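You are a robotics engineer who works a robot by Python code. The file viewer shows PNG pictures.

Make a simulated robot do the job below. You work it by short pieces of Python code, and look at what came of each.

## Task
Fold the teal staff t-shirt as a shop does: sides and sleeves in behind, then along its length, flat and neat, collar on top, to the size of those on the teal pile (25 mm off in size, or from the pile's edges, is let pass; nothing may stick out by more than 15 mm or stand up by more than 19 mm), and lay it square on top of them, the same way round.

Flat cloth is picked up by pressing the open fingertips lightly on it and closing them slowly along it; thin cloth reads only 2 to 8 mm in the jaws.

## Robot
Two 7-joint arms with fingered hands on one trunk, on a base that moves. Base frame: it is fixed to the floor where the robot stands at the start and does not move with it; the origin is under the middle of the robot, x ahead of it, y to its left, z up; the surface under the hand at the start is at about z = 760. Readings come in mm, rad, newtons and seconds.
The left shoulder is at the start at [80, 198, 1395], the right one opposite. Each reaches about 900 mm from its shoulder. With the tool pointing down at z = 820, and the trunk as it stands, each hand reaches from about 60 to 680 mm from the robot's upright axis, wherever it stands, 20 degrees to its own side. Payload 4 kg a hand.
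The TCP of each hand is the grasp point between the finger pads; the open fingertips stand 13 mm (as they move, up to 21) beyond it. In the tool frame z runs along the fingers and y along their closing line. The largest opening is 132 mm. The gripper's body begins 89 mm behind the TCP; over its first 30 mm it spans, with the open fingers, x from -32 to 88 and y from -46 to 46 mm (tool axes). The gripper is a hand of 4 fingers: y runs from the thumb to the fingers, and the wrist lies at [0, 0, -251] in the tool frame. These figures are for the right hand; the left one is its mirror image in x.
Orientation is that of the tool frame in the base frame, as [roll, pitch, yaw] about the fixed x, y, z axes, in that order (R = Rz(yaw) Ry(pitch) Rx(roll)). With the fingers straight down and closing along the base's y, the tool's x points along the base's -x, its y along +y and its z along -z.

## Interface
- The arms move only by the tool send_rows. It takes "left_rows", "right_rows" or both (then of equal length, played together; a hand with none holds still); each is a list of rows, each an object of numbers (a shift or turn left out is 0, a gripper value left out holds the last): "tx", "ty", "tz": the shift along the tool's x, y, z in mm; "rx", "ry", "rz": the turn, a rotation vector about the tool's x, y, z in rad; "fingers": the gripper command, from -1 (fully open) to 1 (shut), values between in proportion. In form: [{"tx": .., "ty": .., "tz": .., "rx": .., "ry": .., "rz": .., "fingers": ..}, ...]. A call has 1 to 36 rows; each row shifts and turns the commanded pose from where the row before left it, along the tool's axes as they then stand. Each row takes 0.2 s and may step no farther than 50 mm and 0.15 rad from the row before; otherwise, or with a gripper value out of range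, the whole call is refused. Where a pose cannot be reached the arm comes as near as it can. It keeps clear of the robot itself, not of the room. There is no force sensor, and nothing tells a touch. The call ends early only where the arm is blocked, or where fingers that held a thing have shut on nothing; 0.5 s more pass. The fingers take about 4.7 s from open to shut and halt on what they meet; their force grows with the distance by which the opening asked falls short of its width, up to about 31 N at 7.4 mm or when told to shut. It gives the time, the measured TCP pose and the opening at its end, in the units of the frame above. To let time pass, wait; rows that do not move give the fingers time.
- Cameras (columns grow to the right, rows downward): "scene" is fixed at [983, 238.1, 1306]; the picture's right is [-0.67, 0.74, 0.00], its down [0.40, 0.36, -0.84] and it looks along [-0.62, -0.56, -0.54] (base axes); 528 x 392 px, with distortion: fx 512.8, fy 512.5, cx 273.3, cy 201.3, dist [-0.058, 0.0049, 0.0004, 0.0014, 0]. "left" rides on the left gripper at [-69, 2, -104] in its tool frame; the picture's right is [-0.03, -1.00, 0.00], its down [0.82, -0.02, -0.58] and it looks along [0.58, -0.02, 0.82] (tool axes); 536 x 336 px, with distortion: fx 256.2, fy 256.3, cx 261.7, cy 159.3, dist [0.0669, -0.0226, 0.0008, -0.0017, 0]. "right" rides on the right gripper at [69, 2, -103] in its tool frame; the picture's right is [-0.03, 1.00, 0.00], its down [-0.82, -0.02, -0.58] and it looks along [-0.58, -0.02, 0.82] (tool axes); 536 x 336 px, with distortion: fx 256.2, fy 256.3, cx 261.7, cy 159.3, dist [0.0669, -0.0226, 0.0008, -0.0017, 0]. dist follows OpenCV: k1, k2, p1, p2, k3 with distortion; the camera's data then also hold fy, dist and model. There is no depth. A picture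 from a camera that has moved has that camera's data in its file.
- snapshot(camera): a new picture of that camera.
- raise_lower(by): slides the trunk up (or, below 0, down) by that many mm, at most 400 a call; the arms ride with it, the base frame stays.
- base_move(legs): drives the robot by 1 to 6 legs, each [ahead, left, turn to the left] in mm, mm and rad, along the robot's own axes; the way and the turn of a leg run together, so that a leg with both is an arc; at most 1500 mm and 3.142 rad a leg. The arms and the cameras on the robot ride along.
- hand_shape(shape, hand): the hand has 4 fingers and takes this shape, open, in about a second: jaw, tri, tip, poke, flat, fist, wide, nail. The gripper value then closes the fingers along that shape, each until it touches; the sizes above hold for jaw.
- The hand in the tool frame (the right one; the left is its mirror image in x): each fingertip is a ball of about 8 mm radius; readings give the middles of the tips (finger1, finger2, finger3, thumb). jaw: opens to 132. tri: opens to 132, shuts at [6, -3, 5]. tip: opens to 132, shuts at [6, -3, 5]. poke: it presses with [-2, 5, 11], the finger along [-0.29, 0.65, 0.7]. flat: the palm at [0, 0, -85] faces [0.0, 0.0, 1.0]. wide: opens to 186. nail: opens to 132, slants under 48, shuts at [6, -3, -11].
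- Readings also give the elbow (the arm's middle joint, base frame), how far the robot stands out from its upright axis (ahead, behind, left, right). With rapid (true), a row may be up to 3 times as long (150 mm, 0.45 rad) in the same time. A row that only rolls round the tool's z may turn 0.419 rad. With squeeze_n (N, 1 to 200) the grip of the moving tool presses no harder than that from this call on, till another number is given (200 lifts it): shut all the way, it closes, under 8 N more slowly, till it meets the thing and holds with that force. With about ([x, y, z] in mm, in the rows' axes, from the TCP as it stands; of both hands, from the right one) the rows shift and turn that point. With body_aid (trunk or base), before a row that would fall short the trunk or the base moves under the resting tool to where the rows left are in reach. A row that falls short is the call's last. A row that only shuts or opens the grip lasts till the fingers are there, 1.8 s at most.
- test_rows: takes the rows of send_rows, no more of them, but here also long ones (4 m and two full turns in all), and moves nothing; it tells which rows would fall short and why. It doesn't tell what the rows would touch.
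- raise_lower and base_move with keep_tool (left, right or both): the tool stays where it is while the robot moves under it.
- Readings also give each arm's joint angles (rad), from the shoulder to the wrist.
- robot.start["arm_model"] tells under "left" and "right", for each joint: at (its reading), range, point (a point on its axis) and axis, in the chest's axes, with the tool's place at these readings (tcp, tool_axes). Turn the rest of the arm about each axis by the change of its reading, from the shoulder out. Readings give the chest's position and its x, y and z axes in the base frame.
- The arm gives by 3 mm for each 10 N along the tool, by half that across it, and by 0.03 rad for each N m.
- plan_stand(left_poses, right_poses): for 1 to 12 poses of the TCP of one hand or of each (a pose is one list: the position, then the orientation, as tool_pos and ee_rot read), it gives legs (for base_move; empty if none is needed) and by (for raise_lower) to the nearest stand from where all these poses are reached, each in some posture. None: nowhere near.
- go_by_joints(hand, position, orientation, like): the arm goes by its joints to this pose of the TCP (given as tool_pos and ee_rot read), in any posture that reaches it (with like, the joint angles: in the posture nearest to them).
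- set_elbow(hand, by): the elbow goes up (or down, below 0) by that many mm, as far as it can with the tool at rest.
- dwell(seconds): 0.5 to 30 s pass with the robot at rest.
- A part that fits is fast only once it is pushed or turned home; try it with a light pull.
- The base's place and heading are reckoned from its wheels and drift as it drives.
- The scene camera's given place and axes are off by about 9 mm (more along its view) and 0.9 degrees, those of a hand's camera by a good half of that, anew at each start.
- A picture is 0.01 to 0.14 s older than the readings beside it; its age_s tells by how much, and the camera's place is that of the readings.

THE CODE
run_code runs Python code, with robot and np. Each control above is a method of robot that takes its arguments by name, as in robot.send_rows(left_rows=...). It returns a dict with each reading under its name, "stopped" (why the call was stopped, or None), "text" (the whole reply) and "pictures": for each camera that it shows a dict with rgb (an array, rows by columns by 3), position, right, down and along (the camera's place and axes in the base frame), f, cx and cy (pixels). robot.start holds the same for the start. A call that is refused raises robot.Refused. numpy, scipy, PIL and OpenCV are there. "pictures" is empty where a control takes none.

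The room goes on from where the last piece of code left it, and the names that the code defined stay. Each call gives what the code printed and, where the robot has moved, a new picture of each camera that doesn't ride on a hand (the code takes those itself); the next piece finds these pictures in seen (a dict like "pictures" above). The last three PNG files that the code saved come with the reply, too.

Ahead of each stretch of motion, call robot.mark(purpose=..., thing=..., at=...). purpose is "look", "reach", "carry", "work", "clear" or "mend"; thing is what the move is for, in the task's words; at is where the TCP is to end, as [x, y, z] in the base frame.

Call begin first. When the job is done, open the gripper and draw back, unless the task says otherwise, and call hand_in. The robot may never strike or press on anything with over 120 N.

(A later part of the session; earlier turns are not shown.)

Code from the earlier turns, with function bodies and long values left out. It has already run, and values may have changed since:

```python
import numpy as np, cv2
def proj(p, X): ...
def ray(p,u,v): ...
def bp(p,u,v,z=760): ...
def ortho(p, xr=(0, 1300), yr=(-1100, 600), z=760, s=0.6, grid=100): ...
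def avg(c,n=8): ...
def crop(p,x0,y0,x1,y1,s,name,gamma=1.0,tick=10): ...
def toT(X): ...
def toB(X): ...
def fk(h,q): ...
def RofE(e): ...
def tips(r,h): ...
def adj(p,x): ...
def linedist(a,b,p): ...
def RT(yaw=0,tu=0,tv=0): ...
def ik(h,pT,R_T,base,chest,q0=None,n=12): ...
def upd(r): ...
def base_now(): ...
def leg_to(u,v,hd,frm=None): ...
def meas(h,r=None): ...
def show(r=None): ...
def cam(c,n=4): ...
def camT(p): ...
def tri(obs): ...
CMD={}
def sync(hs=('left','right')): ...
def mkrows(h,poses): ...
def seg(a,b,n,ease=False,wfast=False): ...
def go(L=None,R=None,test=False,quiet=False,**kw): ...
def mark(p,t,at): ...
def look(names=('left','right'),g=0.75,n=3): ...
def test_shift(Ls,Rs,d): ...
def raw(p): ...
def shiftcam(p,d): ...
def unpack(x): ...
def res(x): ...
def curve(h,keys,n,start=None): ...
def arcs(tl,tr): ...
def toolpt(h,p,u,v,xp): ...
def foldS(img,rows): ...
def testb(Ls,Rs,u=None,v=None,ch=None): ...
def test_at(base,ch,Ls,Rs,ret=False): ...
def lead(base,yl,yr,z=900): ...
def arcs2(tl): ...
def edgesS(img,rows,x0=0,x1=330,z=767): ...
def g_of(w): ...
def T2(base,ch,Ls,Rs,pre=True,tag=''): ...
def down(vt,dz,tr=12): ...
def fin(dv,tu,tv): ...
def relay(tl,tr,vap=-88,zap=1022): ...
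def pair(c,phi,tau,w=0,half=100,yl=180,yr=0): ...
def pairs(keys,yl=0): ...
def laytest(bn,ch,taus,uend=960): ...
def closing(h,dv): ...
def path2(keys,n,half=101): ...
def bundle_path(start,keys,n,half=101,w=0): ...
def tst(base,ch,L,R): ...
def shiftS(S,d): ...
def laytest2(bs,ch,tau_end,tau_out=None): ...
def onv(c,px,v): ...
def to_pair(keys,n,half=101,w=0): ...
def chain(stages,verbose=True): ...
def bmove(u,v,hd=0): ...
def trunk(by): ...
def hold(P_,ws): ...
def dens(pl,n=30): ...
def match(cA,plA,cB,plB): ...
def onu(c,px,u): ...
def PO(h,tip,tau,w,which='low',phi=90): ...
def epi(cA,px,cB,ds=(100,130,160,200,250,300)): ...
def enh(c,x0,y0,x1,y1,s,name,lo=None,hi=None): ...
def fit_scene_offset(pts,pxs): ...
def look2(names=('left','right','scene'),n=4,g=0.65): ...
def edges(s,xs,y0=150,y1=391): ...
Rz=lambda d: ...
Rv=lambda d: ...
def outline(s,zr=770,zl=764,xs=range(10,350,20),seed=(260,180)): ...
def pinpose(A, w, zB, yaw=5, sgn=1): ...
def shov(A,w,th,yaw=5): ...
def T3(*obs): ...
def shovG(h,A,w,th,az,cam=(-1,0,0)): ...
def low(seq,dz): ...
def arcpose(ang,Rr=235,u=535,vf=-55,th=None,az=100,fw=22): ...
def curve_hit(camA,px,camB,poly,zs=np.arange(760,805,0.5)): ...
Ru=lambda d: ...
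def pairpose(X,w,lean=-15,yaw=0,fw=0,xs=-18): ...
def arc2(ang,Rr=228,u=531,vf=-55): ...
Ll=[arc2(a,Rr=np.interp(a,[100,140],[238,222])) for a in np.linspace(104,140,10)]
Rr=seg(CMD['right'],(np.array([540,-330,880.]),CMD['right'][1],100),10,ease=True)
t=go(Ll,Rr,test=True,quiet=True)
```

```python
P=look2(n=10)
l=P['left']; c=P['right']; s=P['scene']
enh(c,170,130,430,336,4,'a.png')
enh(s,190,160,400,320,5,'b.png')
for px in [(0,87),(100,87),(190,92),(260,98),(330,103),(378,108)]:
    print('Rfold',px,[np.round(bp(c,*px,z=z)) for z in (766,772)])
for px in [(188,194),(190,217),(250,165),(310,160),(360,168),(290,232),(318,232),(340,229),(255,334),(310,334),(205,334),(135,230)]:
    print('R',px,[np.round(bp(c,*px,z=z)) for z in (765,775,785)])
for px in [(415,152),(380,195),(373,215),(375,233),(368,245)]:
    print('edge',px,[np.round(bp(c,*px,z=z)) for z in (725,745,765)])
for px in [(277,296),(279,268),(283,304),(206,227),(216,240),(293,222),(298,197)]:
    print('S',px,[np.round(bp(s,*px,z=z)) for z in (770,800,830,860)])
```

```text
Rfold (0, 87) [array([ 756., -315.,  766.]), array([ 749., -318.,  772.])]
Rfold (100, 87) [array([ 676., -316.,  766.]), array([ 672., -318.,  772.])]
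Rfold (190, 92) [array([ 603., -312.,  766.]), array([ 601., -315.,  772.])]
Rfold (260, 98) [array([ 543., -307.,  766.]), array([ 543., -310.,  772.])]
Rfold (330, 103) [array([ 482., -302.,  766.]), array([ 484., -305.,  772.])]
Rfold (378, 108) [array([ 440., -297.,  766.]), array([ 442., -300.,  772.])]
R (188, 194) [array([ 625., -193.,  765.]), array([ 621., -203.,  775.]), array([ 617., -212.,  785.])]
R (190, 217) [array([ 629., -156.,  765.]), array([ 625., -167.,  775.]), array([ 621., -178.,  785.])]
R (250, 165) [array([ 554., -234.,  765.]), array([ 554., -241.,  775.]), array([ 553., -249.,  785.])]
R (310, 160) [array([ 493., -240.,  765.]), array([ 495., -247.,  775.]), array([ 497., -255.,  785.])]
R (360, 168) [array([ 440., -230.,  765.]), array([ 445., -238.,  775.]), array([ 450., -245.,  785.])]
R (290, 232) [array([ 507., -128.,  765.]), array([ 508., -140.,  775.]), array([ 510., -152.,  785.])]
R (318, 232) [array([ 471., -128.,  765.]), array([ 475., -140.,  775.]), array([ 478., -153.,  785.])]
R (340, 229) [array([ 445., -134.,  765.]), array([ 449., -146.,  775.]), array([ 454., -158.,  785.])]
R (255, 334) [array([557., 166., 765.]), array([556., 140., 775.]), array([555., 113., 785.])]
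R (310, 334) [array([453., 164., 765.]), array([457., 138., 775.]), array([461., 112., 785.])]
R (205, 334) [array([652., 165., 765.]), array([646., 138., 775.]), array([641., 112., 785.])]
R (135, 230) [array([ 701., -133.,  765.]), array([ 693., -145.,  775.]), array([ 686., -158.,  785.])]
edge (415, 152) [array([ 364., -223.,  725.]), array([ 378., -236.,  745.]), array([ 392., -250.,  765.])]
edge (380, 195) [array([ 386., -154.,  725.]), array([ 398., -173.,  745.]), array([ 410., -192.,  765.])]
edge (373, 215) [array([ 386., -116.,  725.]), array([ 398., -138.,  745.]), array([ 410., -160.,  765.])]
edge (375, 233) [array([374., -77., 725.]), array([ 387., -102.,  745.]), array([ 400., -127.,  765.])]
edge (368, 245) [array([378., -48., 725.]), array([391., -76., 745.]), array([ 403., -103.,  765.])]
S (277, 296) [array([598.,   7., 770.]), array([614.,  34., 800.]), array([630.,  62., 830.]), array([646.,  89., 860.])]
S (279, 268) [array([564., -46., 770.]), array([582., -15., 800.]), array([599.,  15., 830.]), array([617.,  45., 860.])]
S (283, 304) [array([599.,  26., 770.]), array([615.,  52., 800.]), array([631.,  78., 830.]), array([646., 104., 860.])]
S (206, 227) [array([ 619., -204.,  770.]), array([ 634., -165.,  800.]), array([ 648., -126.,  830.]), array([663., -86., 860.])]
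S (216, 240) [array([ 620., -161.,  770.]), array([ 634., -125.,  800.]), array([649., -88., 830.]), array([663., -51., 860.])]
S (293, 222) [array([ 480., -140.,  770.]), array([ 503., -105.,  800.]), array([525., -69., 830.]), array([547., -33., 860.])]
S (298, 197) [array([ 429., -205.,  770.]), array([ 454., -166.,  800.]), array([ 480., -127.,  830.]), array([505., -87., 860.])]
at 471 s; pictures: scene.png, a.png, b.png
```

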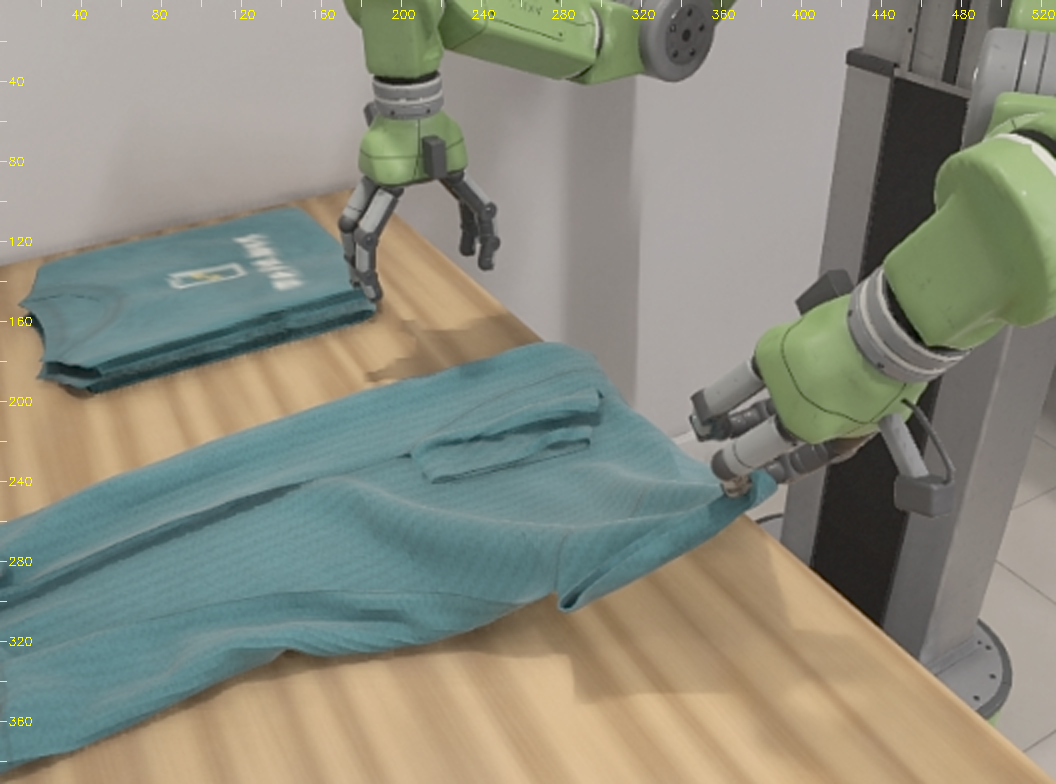

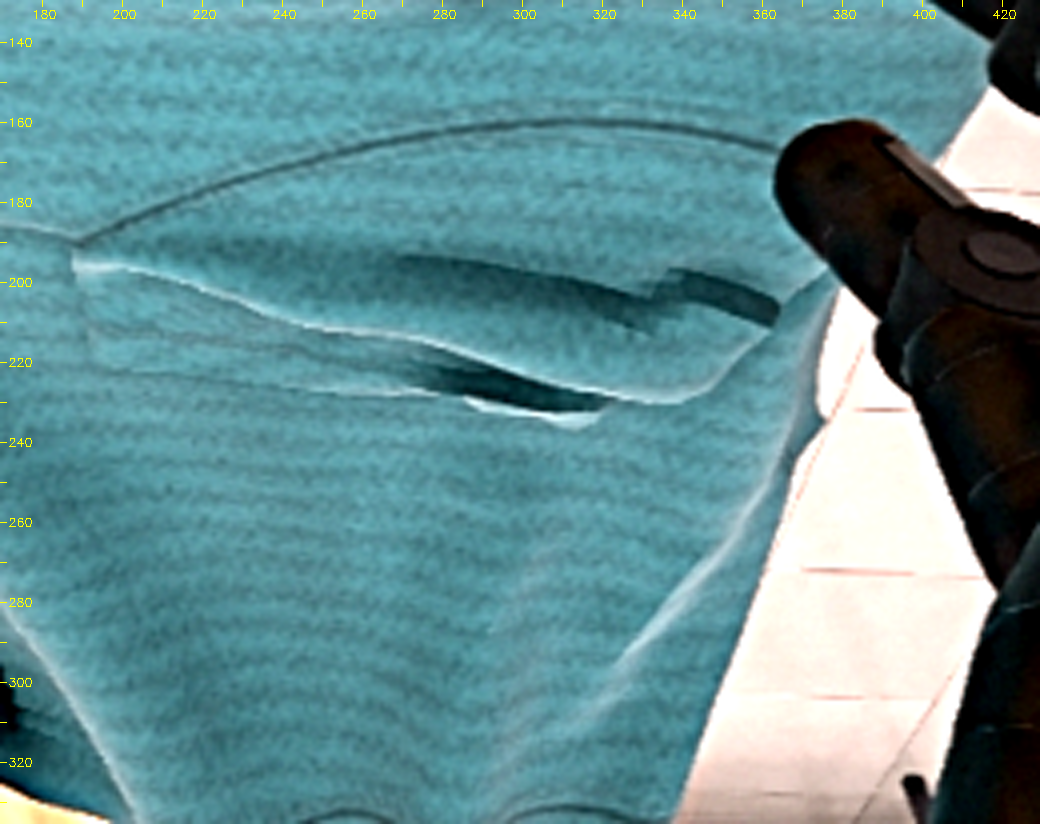

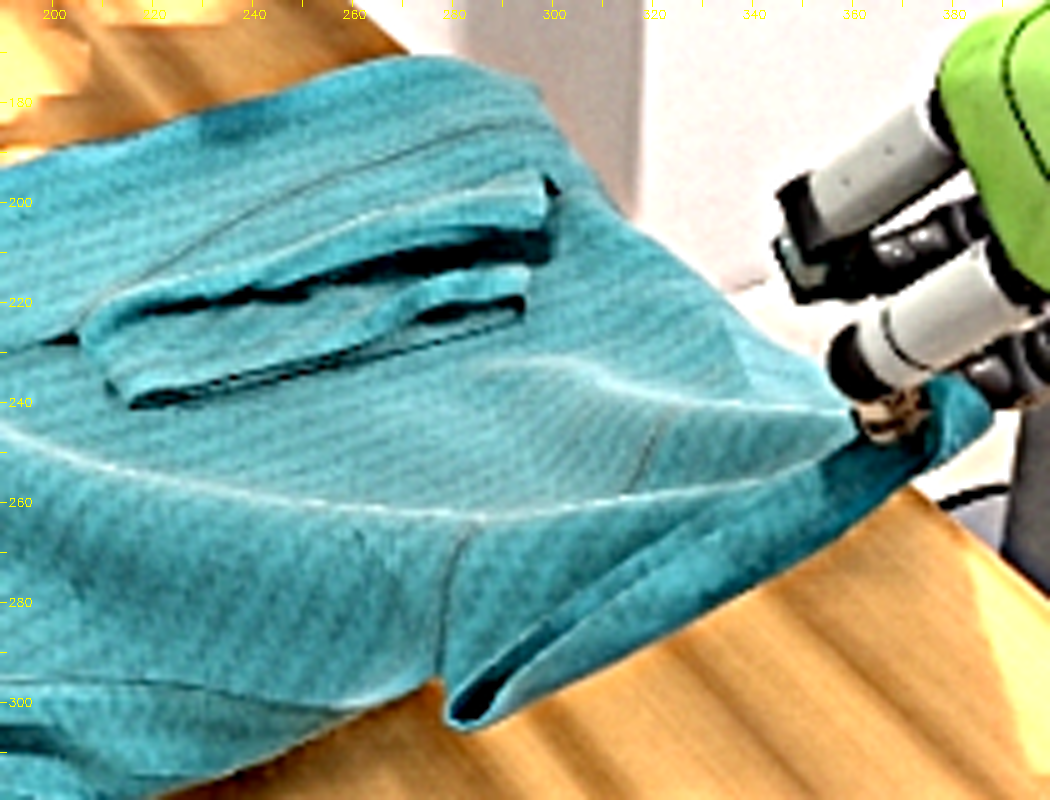

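```python
mark('reach','teal staff t-shirt: right sleeve',[505,-150,782])
Ll=curve('left',[(0.5,)+pairpose([531,132,865],0,lean=-32,yaw=-4,fw=5),(1.0,)+pairpose([531,146,818],0,lean=-28,yaw=-4,fw=0)],13)
Rr=seg(CMD['right'],shovG('right',[495,-205,835],60,0,90),13)
t=go(Ll,Rr,test=True,quiet=True)
if 'every row' in t['text']:
    r=go(Ll,Rr)
    P=look2(n=8)
```

```text
every row is in reach
left fingertips at the last pose, as now bent (base frame): [[546.0, -15.0, 820.0], [536.0, -45.0, 838.0], [545.0, -48.0, 838.0], [560.0, -20.0, 819.0]]
right fingertips at the last pose, as now bent (base frame): [[423.0, -246.0, 834.0], [458.0, -257.0, 833.0], [423.0, -367.0, 833.0], [389.0, -356.0, 833.0]]
t 474.3 stopped None base [  75.5 -187.1   -0.1] chest 1311.2
  left [530.4 132.9 830.1] z [ -3. -47. -88.] y [-100.    7.   -1.] w 10.9 tips [[-17.4, 6.2, 2.4], [18.3, 3.5, 1.2], [17.9, -4.8, 1.3], [-18.5, -9.2, 3.0]] q [0.567, -0.054, 0.951, 0.749, 2.594, 2.473, -1.515]
  right [ 495.6 -166.3  839.3] z [   0.   -1. -100.] y [ -0. 100.  -1.] w 59.2 tips [[17.8, 37.1, 5.0], [-17.9, 37.6, 4.9], [-17.6, -36.9, 4.3], [17.9, -38.1, 4.8]] q [-0.579, 0.005, 0.463, 1.491, 2.101, 2.564, 1.114]
   err left [ 0.3  0.4 -0.8] [-0.  -0.3 -0.1]
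   err right [ 0.6  0.7 -0.7] [-0.3 -0.   0.1]
at 475 s; pictures: scene, left.png, right.png, scene.png
```

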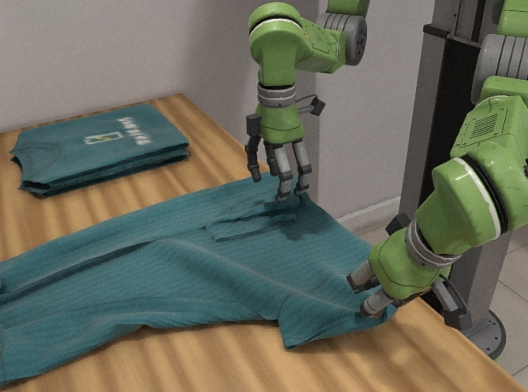

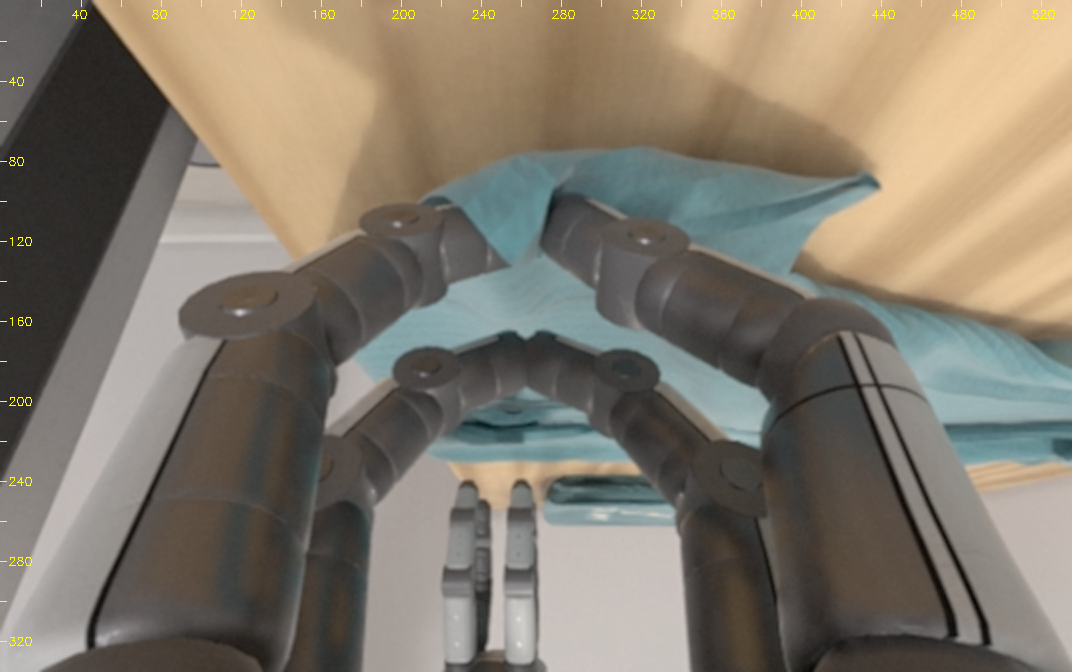

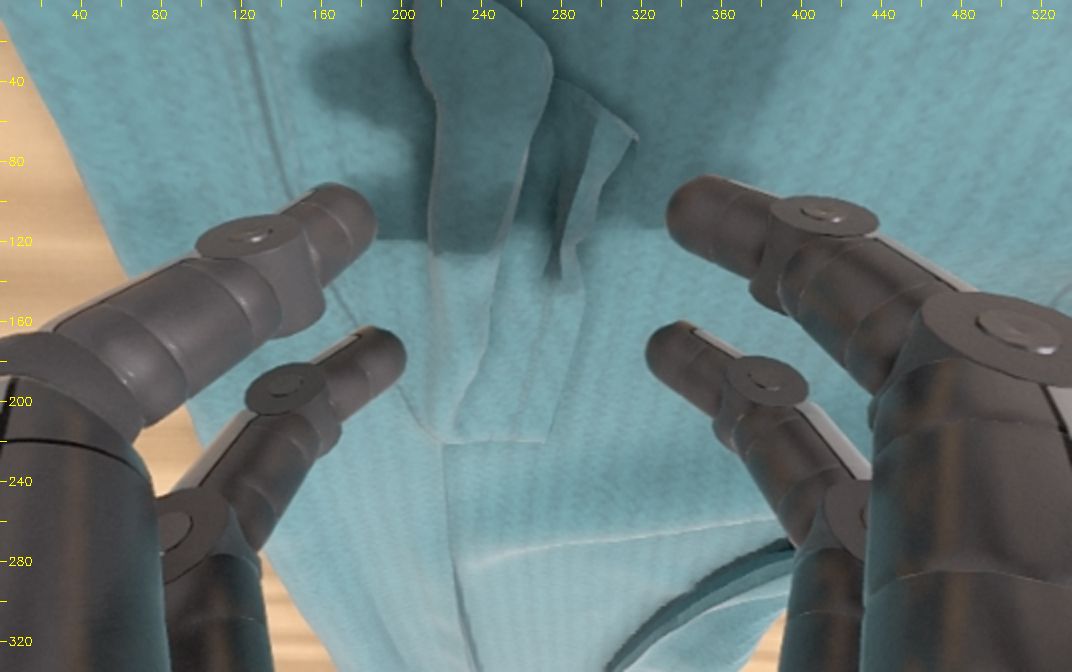

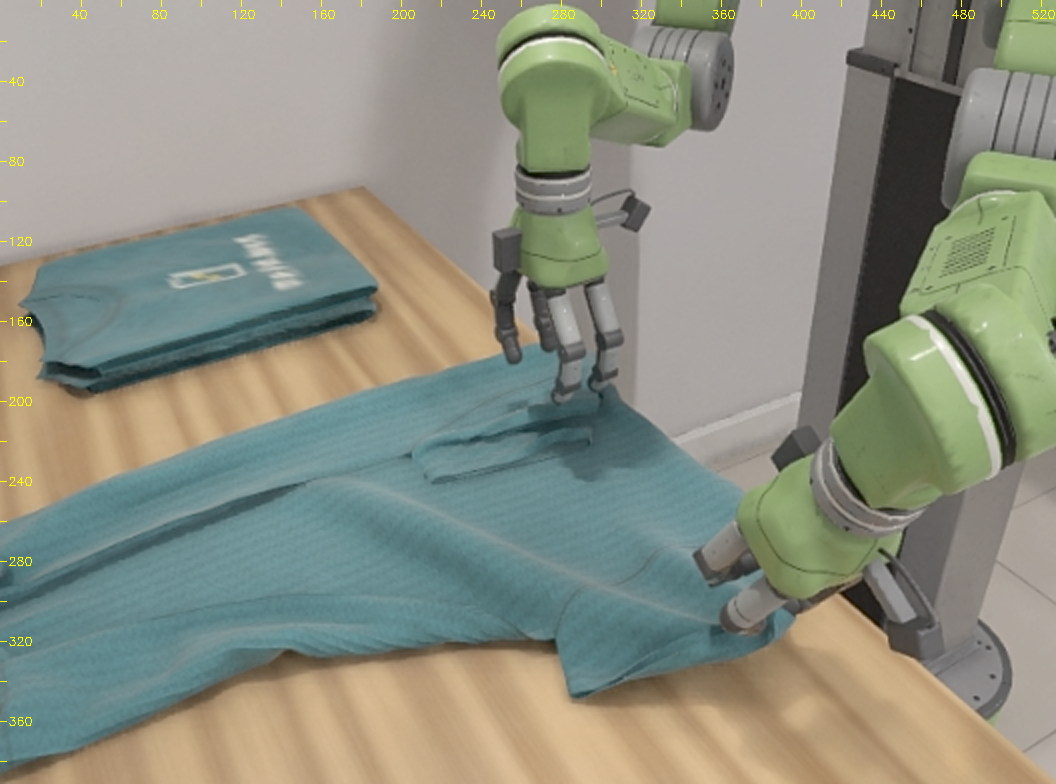

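```python
c4=P['right']; l4=P['left']; s4=P['scene']
enh(c4,190,0,350,240,4,'a.png')
enh(l4,205,180,335,235,8,'b.png')
print('corner',tri([(c4,(318,68)),(c,(312,235))]))
print('under',tri([(c4,(272,220)),(c,(191,220))]))
print('armpit',tri([(c4,(220,221)),(c,(188,192))]))
for px in [(318,68),(300,95),(292,120),(290,150),(282,125),(298,55),(275,40),(260,85),(245,150),(217,100)]:
    print(px,[np.round(bp(c4,*px,z=z)) for z in (766,775,785)])
```

```text
corner (array([ 480.4, -131. ,  772.2]), [0.0, 0.0])
under (array([ 625.1, -158.7,  770.7]), [1.5, 1.5])
armpit (array([ 619.3, -207.6,  775.9]), [1.2, 1.2])
(318, 68) [array([ 482., -130.,  766.]), array([ 480., -132.,  775.]), array([ 477., -134.,  785.])]
(300, 95) [array([ 500., -140.,  766.]), array([ 497., -141.,  775.]), array([ 493., -143.,  785.])]
(292, 120) [array([ 519., -145.,  766.]), array([ 515., -146.,  775.]), array([ 510., -147.,  785.])]
(290, 150) [array([ 546., -145.,  766.]), array([ 540., -146.,  775.]), array([ 533., -147.,  785.])]
(282, 125) [array([ 523., -152.,  766.]), array([ 518., -153.,  775.]), array([ 513., -153.,  785.])]
(298, 55) [array([ 474., -143.,  766.]), array([ 472., -144.,  775.]), array([ 469., -146.,  785.])]
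(275, 40) [array([ 465., -158.,  766.]), array([ 463., -158.,  775.]), array([ 461., -159.,  785.])]
(260, 85) [array([ 493., -168.,  766.]), array([ 489., -168.,  775.]), array([ 486., -168.,  785.])]
(245, 150) [array([ 545., -181.,  766.]), array([ 539., -180.,  775.]), array([ 533., -179.,  785.])]
(217, 100) [array([ 503., -198.,  766.]), array([ 499., -197.,  775.]), array([ 495., -195.,  785.])]
at 475 s; pictures: a.png, b.png
```

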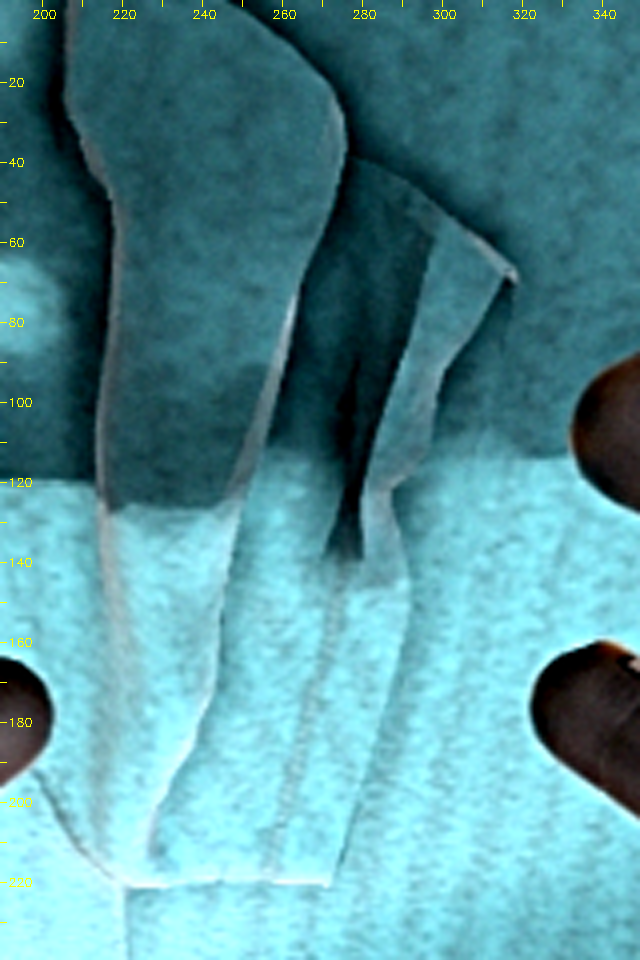

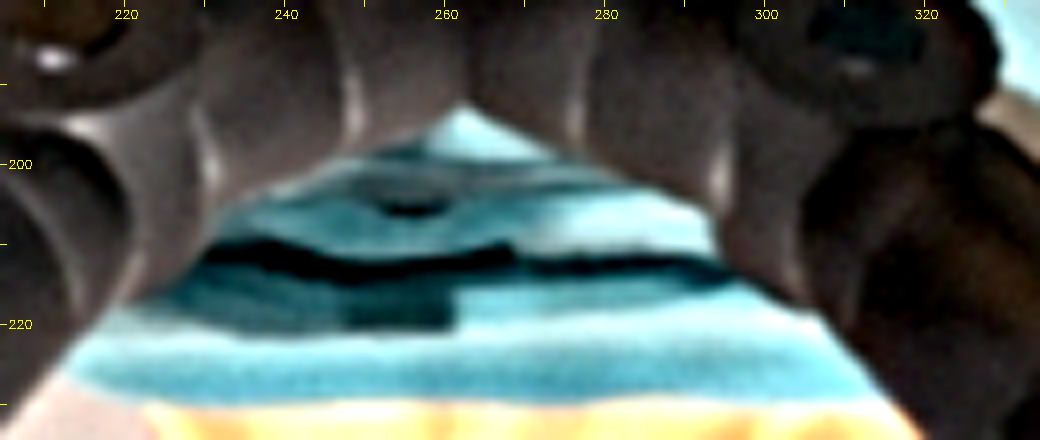

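```python
a=shovG('right',[500,-118,795],26,9,-101); b=shovG('right',[500,-118,773],26,9,-101)
Rr=seg(CMD['right'],a,7)+seg(a,b,4,ease=True)
t=go(None,Rr,test=True,quiet=True)
if 'every row' in t['text']:
    r=go(None,Rr)
    P=look2(('right',))
```

```text
every row is in reach
right fingertips at the last pose, as now bent (base frame): [[435.0, -238.0, 769.0], [467.0, -255.0, 769.0], [431.0, -321.0, 781.0], [399.0, -304.0, 781.0]]
t 477.8 stopped None base [  75.5 -187.1   -0.1] chest 1311.2
  left [530.3 132.9 830.4] z [ -3. -47. -88.] y [-100.    7.   -1.] w 10.9 tips [[-17.4, 6.2, 2.4], [18.3, 3.5, 1.2], [17.9, -4.8, 1.3], [-18.5, -9.2, 3.0]] q [0.567, -0.058, 0.953, 0.75, 2.594, 2.473, -1.515]
  right [ 496.3 -137.5  780.3] z [ -3. -15. -99.] y [ 19.  97. -16.] w 25.2 tips [[18.6, 20.7, 5.0], [-18.1, 20.8, 5.4], [-17.9, -20.8, 5.1], [17.9, -21.7, 5.1]] q [-0.693, 0.225, 0.236, 1.283, 2.152, 2.367, 1.546]
   err left [ 0.2  0.4 -0.5] [ 0.1 -0.3 -0.1]
   err right [ 0.1  0.  -0.9] [ 0. -0.  0.]
at 478 s; pictures: scene, right.png
```

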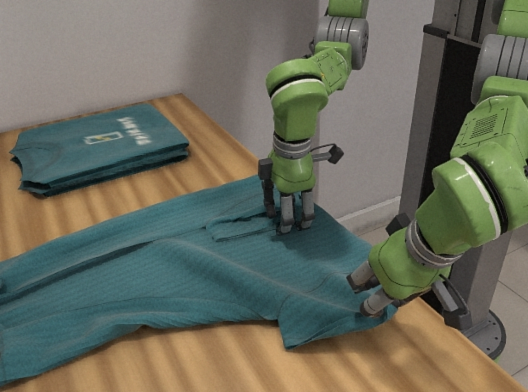

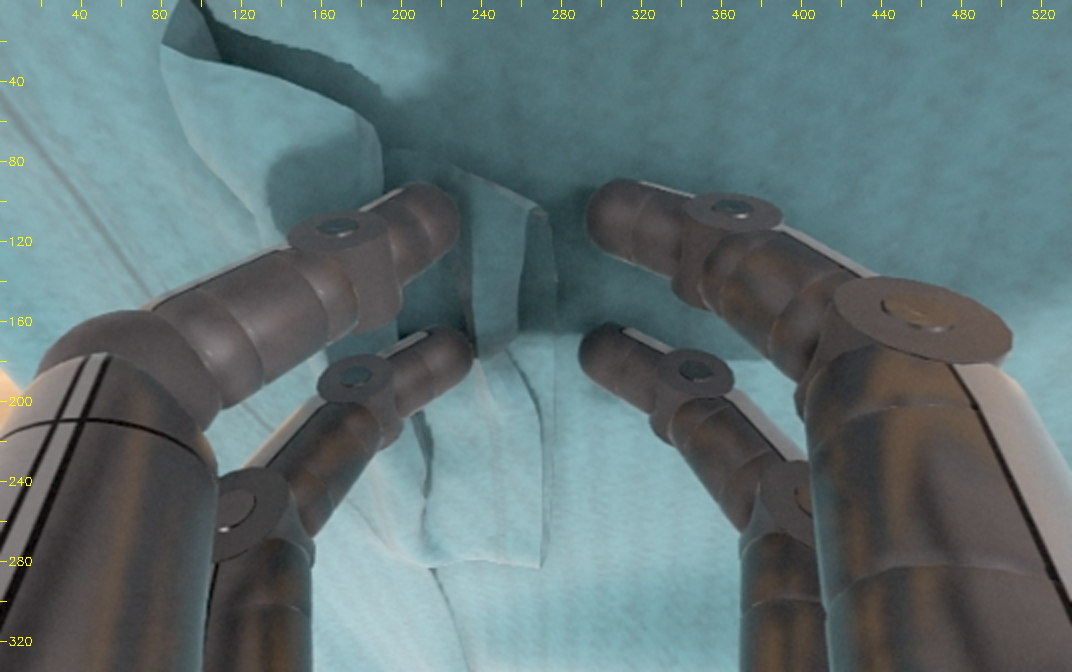

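```python
d=shovG('right',[497,-134,773.6],0,6,-101)
Rr=seg(CMD['right'],d,7)+[d]*2
r=go(None,Rr)
P0=look2(('right',))
mark('work','teal staff t-shirt: right sleeve',[510,-85,795])
p,R,w=CMD['right']
Rr=curve('right',[(0.4,p+np.array([1,6,14.]),R,0),(1.0,p+np.array([6,26,24.]),R,0)],5)
r=go(None,Rr)
P=look2(('right','scene'))
```

```text
t 480.1 stopped None base [  75.5 -187.1   -0.1] chest 1311.2
  left [530.3 132.9 830.4] z [ -3. -47. -88.] y [-100.    7.   -1.] w 10.9 tips [[-17.4, 6.2, 2.4], [18.3, 3.5, 1.2], [17.9, -4.8, 1.3], [-18.5, -9.2, 3.0]] q [0.567, -0.056, 0.951, 0.75, 2.594, 2.471, -1.515]
  right [ 495.9 -141.   778.7] z [ -2. -10. -99.] y [ 19.  98. -10.] w 11.2 tips [[17.9, 2.6, 0.4], [-17.9, 4.3, 0.8], [-18.5, -4.8, 0.9], [18.1, -5.7, 0.8]] q [-0.668, 0.185, 0.234, 1.34, 2.211, 2.323, 1.557]
   err left [ 0.2  0.4 -0.5] [ 0.1 -0.4 -0.1]
   err right [ 0.3  0.3 -0.7] [-0.  -0.1  0.1]
t 481.5 stopped stopped in row 5 (right hand): the held thing left the tool; the commanded pose is now the measured one base [  75.5 -187.1   -0.1] chest 1311.2
  left [530.3 133.  830.2] z [ -3. -47. -88.] y [-100.    7.   -1.] w 10.9 tips [[-17.4, 6.2, 2.4], [18.3, 3.5, 1.2], [17.9, -4.8, 1.3], [-18.5, -9.2, 3.0]] q [0.567, -0.058, 0.953, 0.75, 2.594, 2.473, -1.515]
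  right [ 501.9 -115.4  802.3] z [ -2. -11. -99.] y [ 19.  98. -11.] w 0.0 tips [[18.5, 5.2, 5.9], [-18.4, 6.0, 5.5], [-17.7, -6.1, 5.9], [18.2, -6.9, 6.3]] q [-0.705, 0.248, 0.262, 1.292, 2.159, 2.402, 1.536]
   err left [ 0.3  0.5 -0.7] [ 0.1 -0.3 -0. ]
   err right [ 0.3 -0.1 -1.1] [-0.2 -0.1  0.1]
STOPPED time_s: 481.5
left_tool_pos: [545.9, -30.7, 830.2]
left_ee_rot: [-3.135, -0.487, -1.946]
left_gripper_width: 10.9
left_shape: jaw
left_fingertips: [[-17.4, 6.2, 2.4], [18.3, 3.5, 1.2], [17.9, -4.8, 1.3], [-18.5, -9.2, 3.0]]
left_joint angles: [0.567, -0.058, 0.953, 0.75, 2.594, 2.473, -1.515]
left_elbow: [288.0, -2.0, 1067.0]
right_tool_pos: [444.9, -259.4, 802.3]
right_ee_rot: [-3.033, 0.002, 2.649]
right_gripper_width: 0.0
right_shape: jaw
right_fingertips: [[18.5, 5.2, 5.9], [-18.4, 6.0, 5.5], [-17.7, -6.1, 5.9], [18.2, -6.9, 6.3]]
right_joint angles: [-0.705, 0.248, 0.262, 1.292, 2.159, 2.
at 482 s; pictures: scene, right.png, scene.png
```

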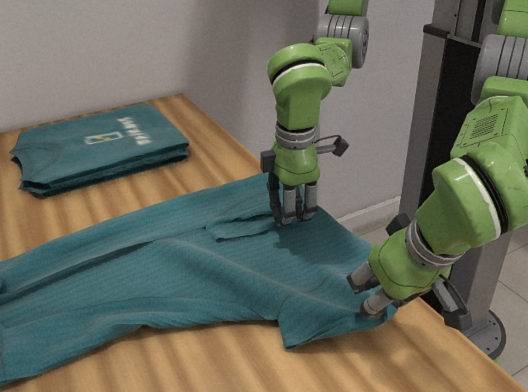

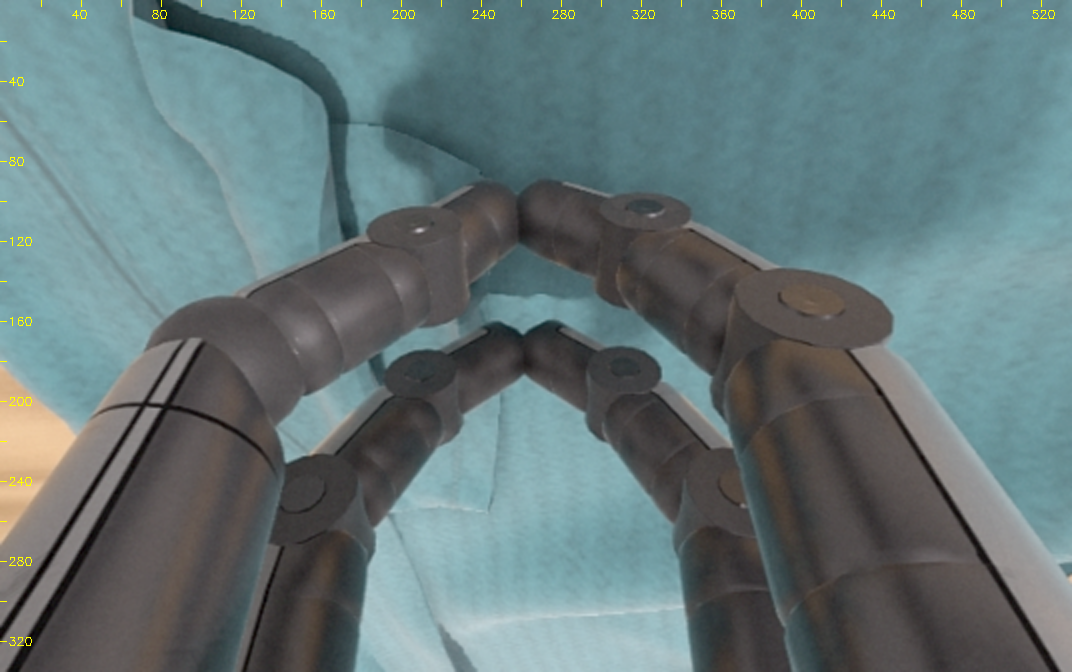

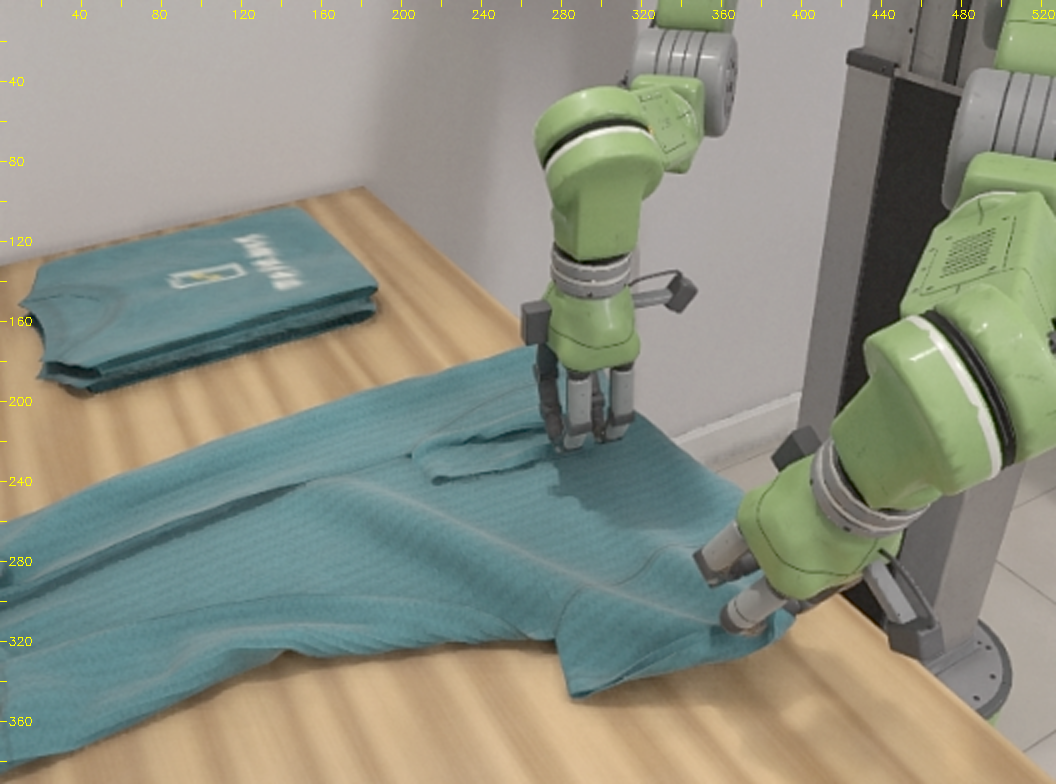

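```python
sync()
A=np.array([469,-229,772.3]); az=66
up1=shovG('right',A+[4,30,40],50,0,az); up2=shovG('right',A+[0,0,26],68,0,az); dn=shovG('right',A,68,0,az)
Rr=seg(CMD['right'],up1,9)+seg(up1,up2,4)+seg(up2,dn,5,ease=True)
t=go(None,Rr+[shovG('right',A,130,0,az)],test=True,quiet=True)
if 'every row' in t['text']:
    r=go(None,Rr)
    P=look2(('right',))
```

```text
every row is in reach
right fingertips at the last pose, as now bent (base frame): [[417.0, -288.0, 772.0], [445.0, -311.0, 771.0], [437.0, -320.0, 772.0], [410.0, -296.0, 772.0]]
t 485.6 stopped None base [  75.5 -187.1   -0.1] chest 1311.3
  left [530.1 132.8 830.5] z [ -3. -47. -88.] y [-100.    7.   -1.] w 10.9 tips [[-17.4, 6.2, 2.4], [18.3, 3.5, 1.2], [17.9, -4.8, 1.3], [-18.5, -9.2, 3.0]] q [0.567, -0.056, 0.951, 0.75, 2.595, 2.471, -1.515]
  right [ 486.3 -190.5  778.2] z [  -0.    0. -100.] y [40. 91. -0.] w 67.7 tips [[17.7, 42.2, 4.7], [-17.7, 41.9, 5.3], [-18.0, -42.0, 5.9], [17.3, -41.6, 4.6]] q [-0.536, 0.014, 0.246, 1.559, 2.309, 2.293, 1.686]
   err left [-0.3 -0.2  0.3] [-0.  -0.1 -0.1]
   err right [0.2 0.1 0.9] [0.  0.2 0.2]
at 486 s; pictures: scene, right.png
```

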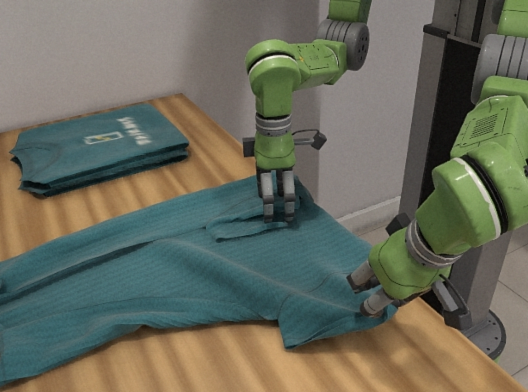

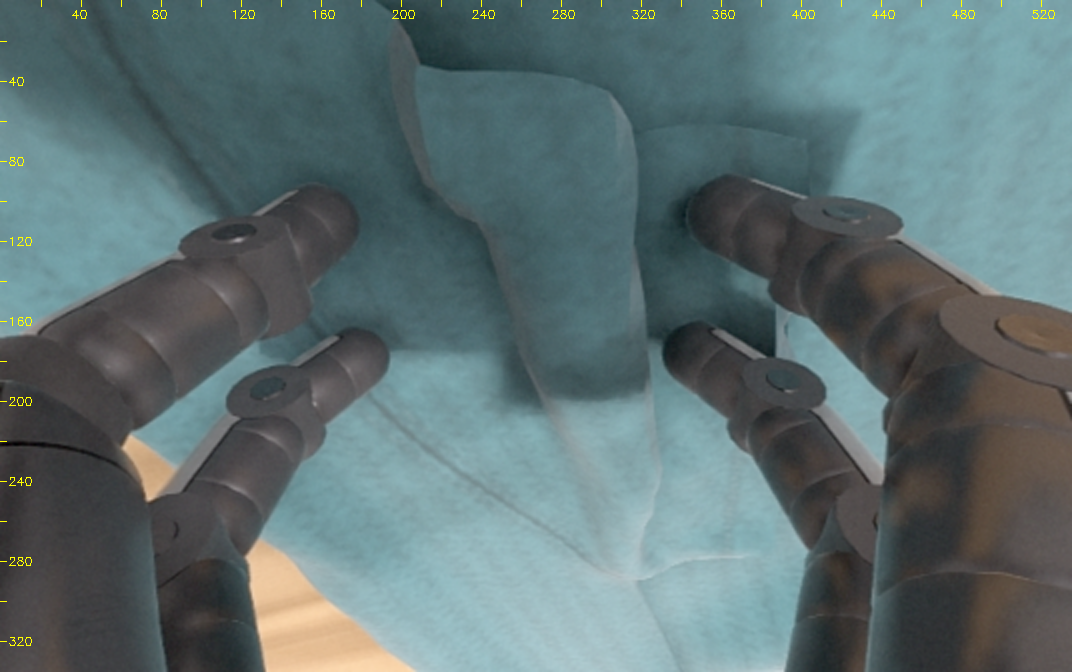

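```python
A=np.array([469,-229,770.9])
Rr=[shovG('right',A,68,0,az)]+[shovG('right',A,w,0,az) for w in np.linspace(73,128,12)]
r=go(None,Rr)
P=look2(('right','scene'))
```

```text
t 489.5 stopped None base [  75.5 -187.1   -0.1] chest 1311.2
  left [530.2 132.8 830.5] z [ -3. -47. -88.] y [-100.    7.   -1.] w 10.9 tips [[-17.4, 6.2, 2.4], [18.3, 3.5, 1.2], [17.9, -4.8, 1.3], [-18.5, -9.2, 3.0]] q [0.567, -0.056, 0.951, 0.75, 2.594, 2.471, -1.515]
  right [ 497.5 -163.8  776.3] z [  -1.    0. -100.] y [41. 91. -0.] w 129.9 tips [[18.7, 75.4, 4.9], [-18.3, 72.8, 4.7], [-18.2, -74.4, 4.9], [18.1, -73.6, 5.2]] q [-0.578, 0.101, 0.218, 1.477, 2.332, 2.255, 1.754]
   err left [-0.1 -0.3  0.3] [-0.  -0.1 -0.1]
   err right [-0.8 -0.5  0.4] [0.  0.3 0.1]
at 491 s; pictures: scene, right.png, scene.png
```

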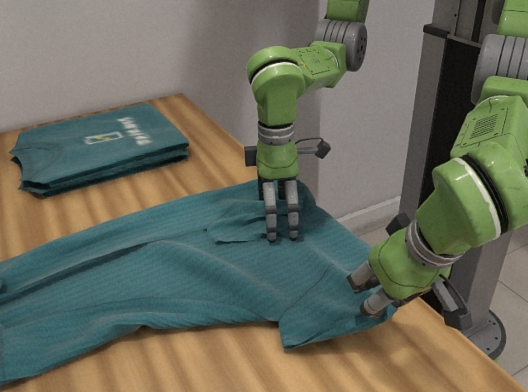

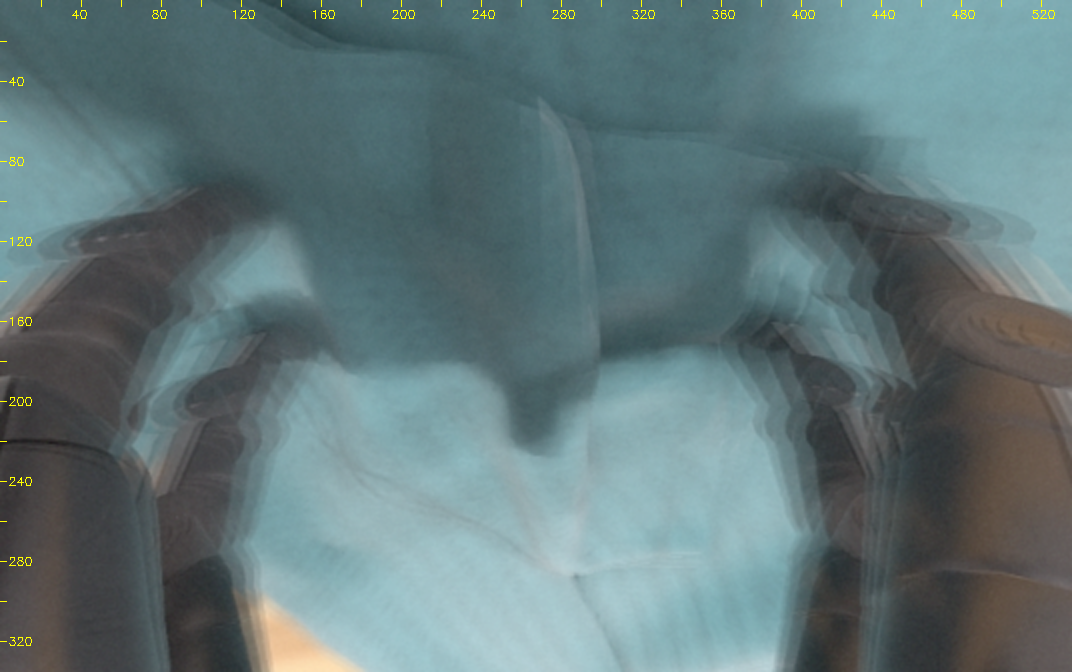

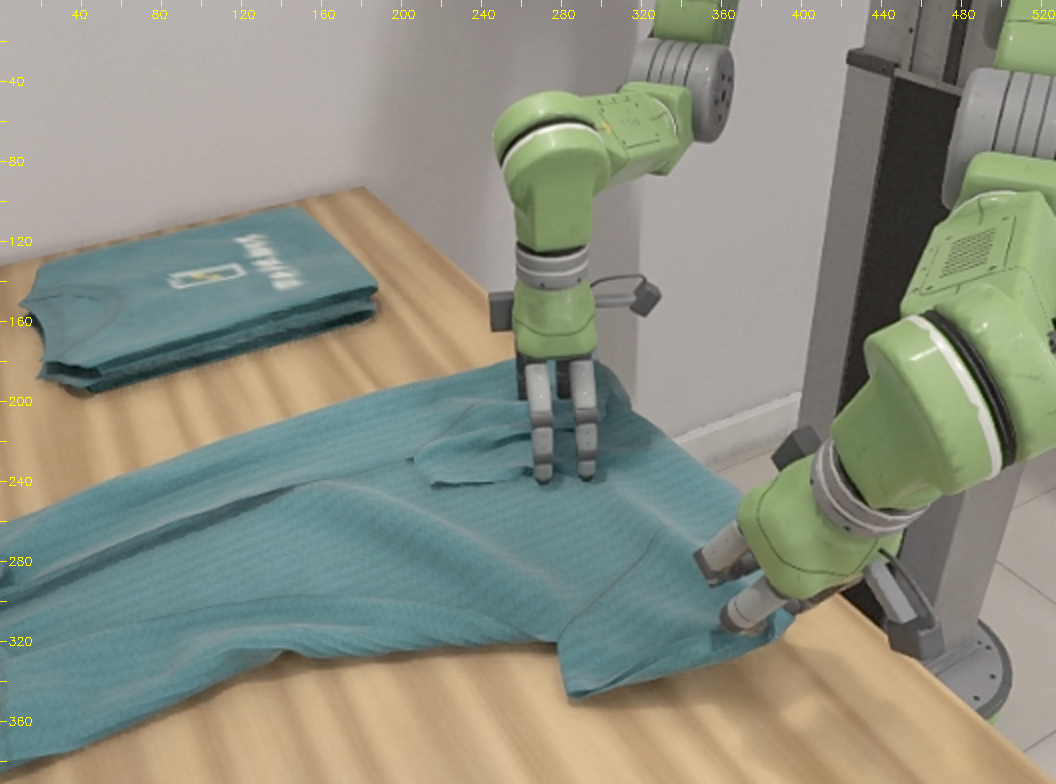

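```python
P=look2(('right','scene'))
r0=robot.snapshot(camera='right')
print(r0.get('text','')[:900])
```

```text
taken
at 491 s; pictures: right.png, scene.png
```

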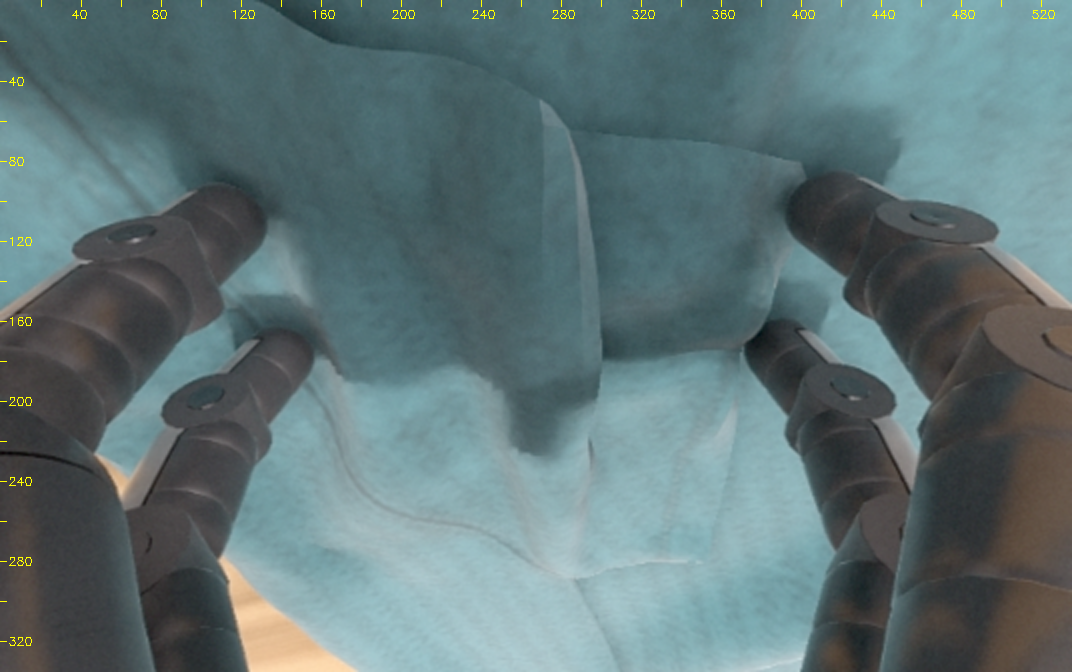

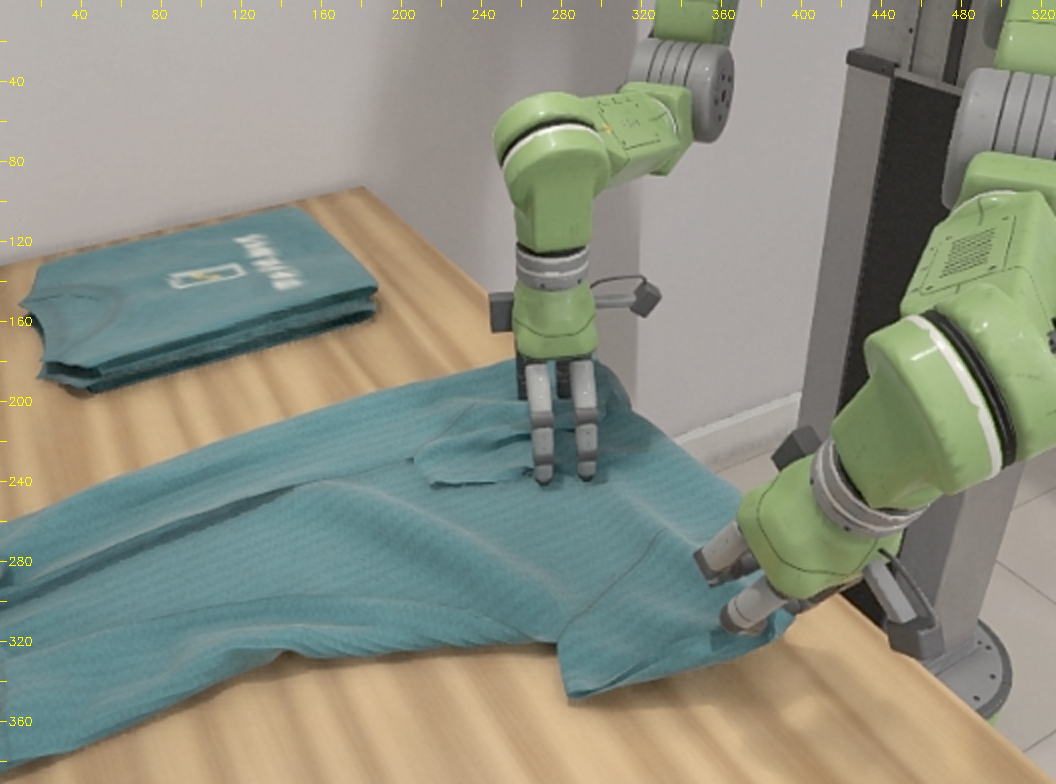

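```python
p,R,w=CMD['right']
Rr=[(p+np.array([0,0,8.]),R,104)]+seg((p+np.array([0,0,8.]),R,104),(np.array([480,-180,850.]),Rz(12)@R,100),5)
r=go(None,Rr)
P=look2(n=8)
c5=P['right']; s5=P['scene']
enh(s5,190,160,400,320,5,'b.png')
```

```text
t 492.9 stopped None base [  75.5 -187.1   -0.1] chest 1311.2
  left [530.1 132.8 830.5] z [ -3. -47. -88.] y [-100.    7.   -1.] w 10.9 tips [[-17.4, 6.2, 2.4], [18.3, 3.5, 1.2], [17.9, -4.8, 1.3], [-18.5, -9.2, 3.0]] q [0.567, -0.054, 0.951, 0.749, 2.594, 2.471, -1.515]
  right [ 479.3 -180.4  849.5] z [   0.    1. -100.] y [21. 98.  1.] w 91.5 tips [[18.0, 56.0, 5.9], [-18.2, 56.1, 6.6], [-17.7, -56.2, 4.5], [17.6, -57.9, 5.3]] q [-0.565, -0.075, 0.506, 1.574, 2.037, 2.655, 1.237]
   err left [-0.3 -0.2  0.3] [-0.  -0.  -0.1]
   err right [-0.7 -0.4 -0.5] [ 0.3 -0.2 -0. ]
at 493 s; pictures: scene, right.png, scene.png, b.png
```

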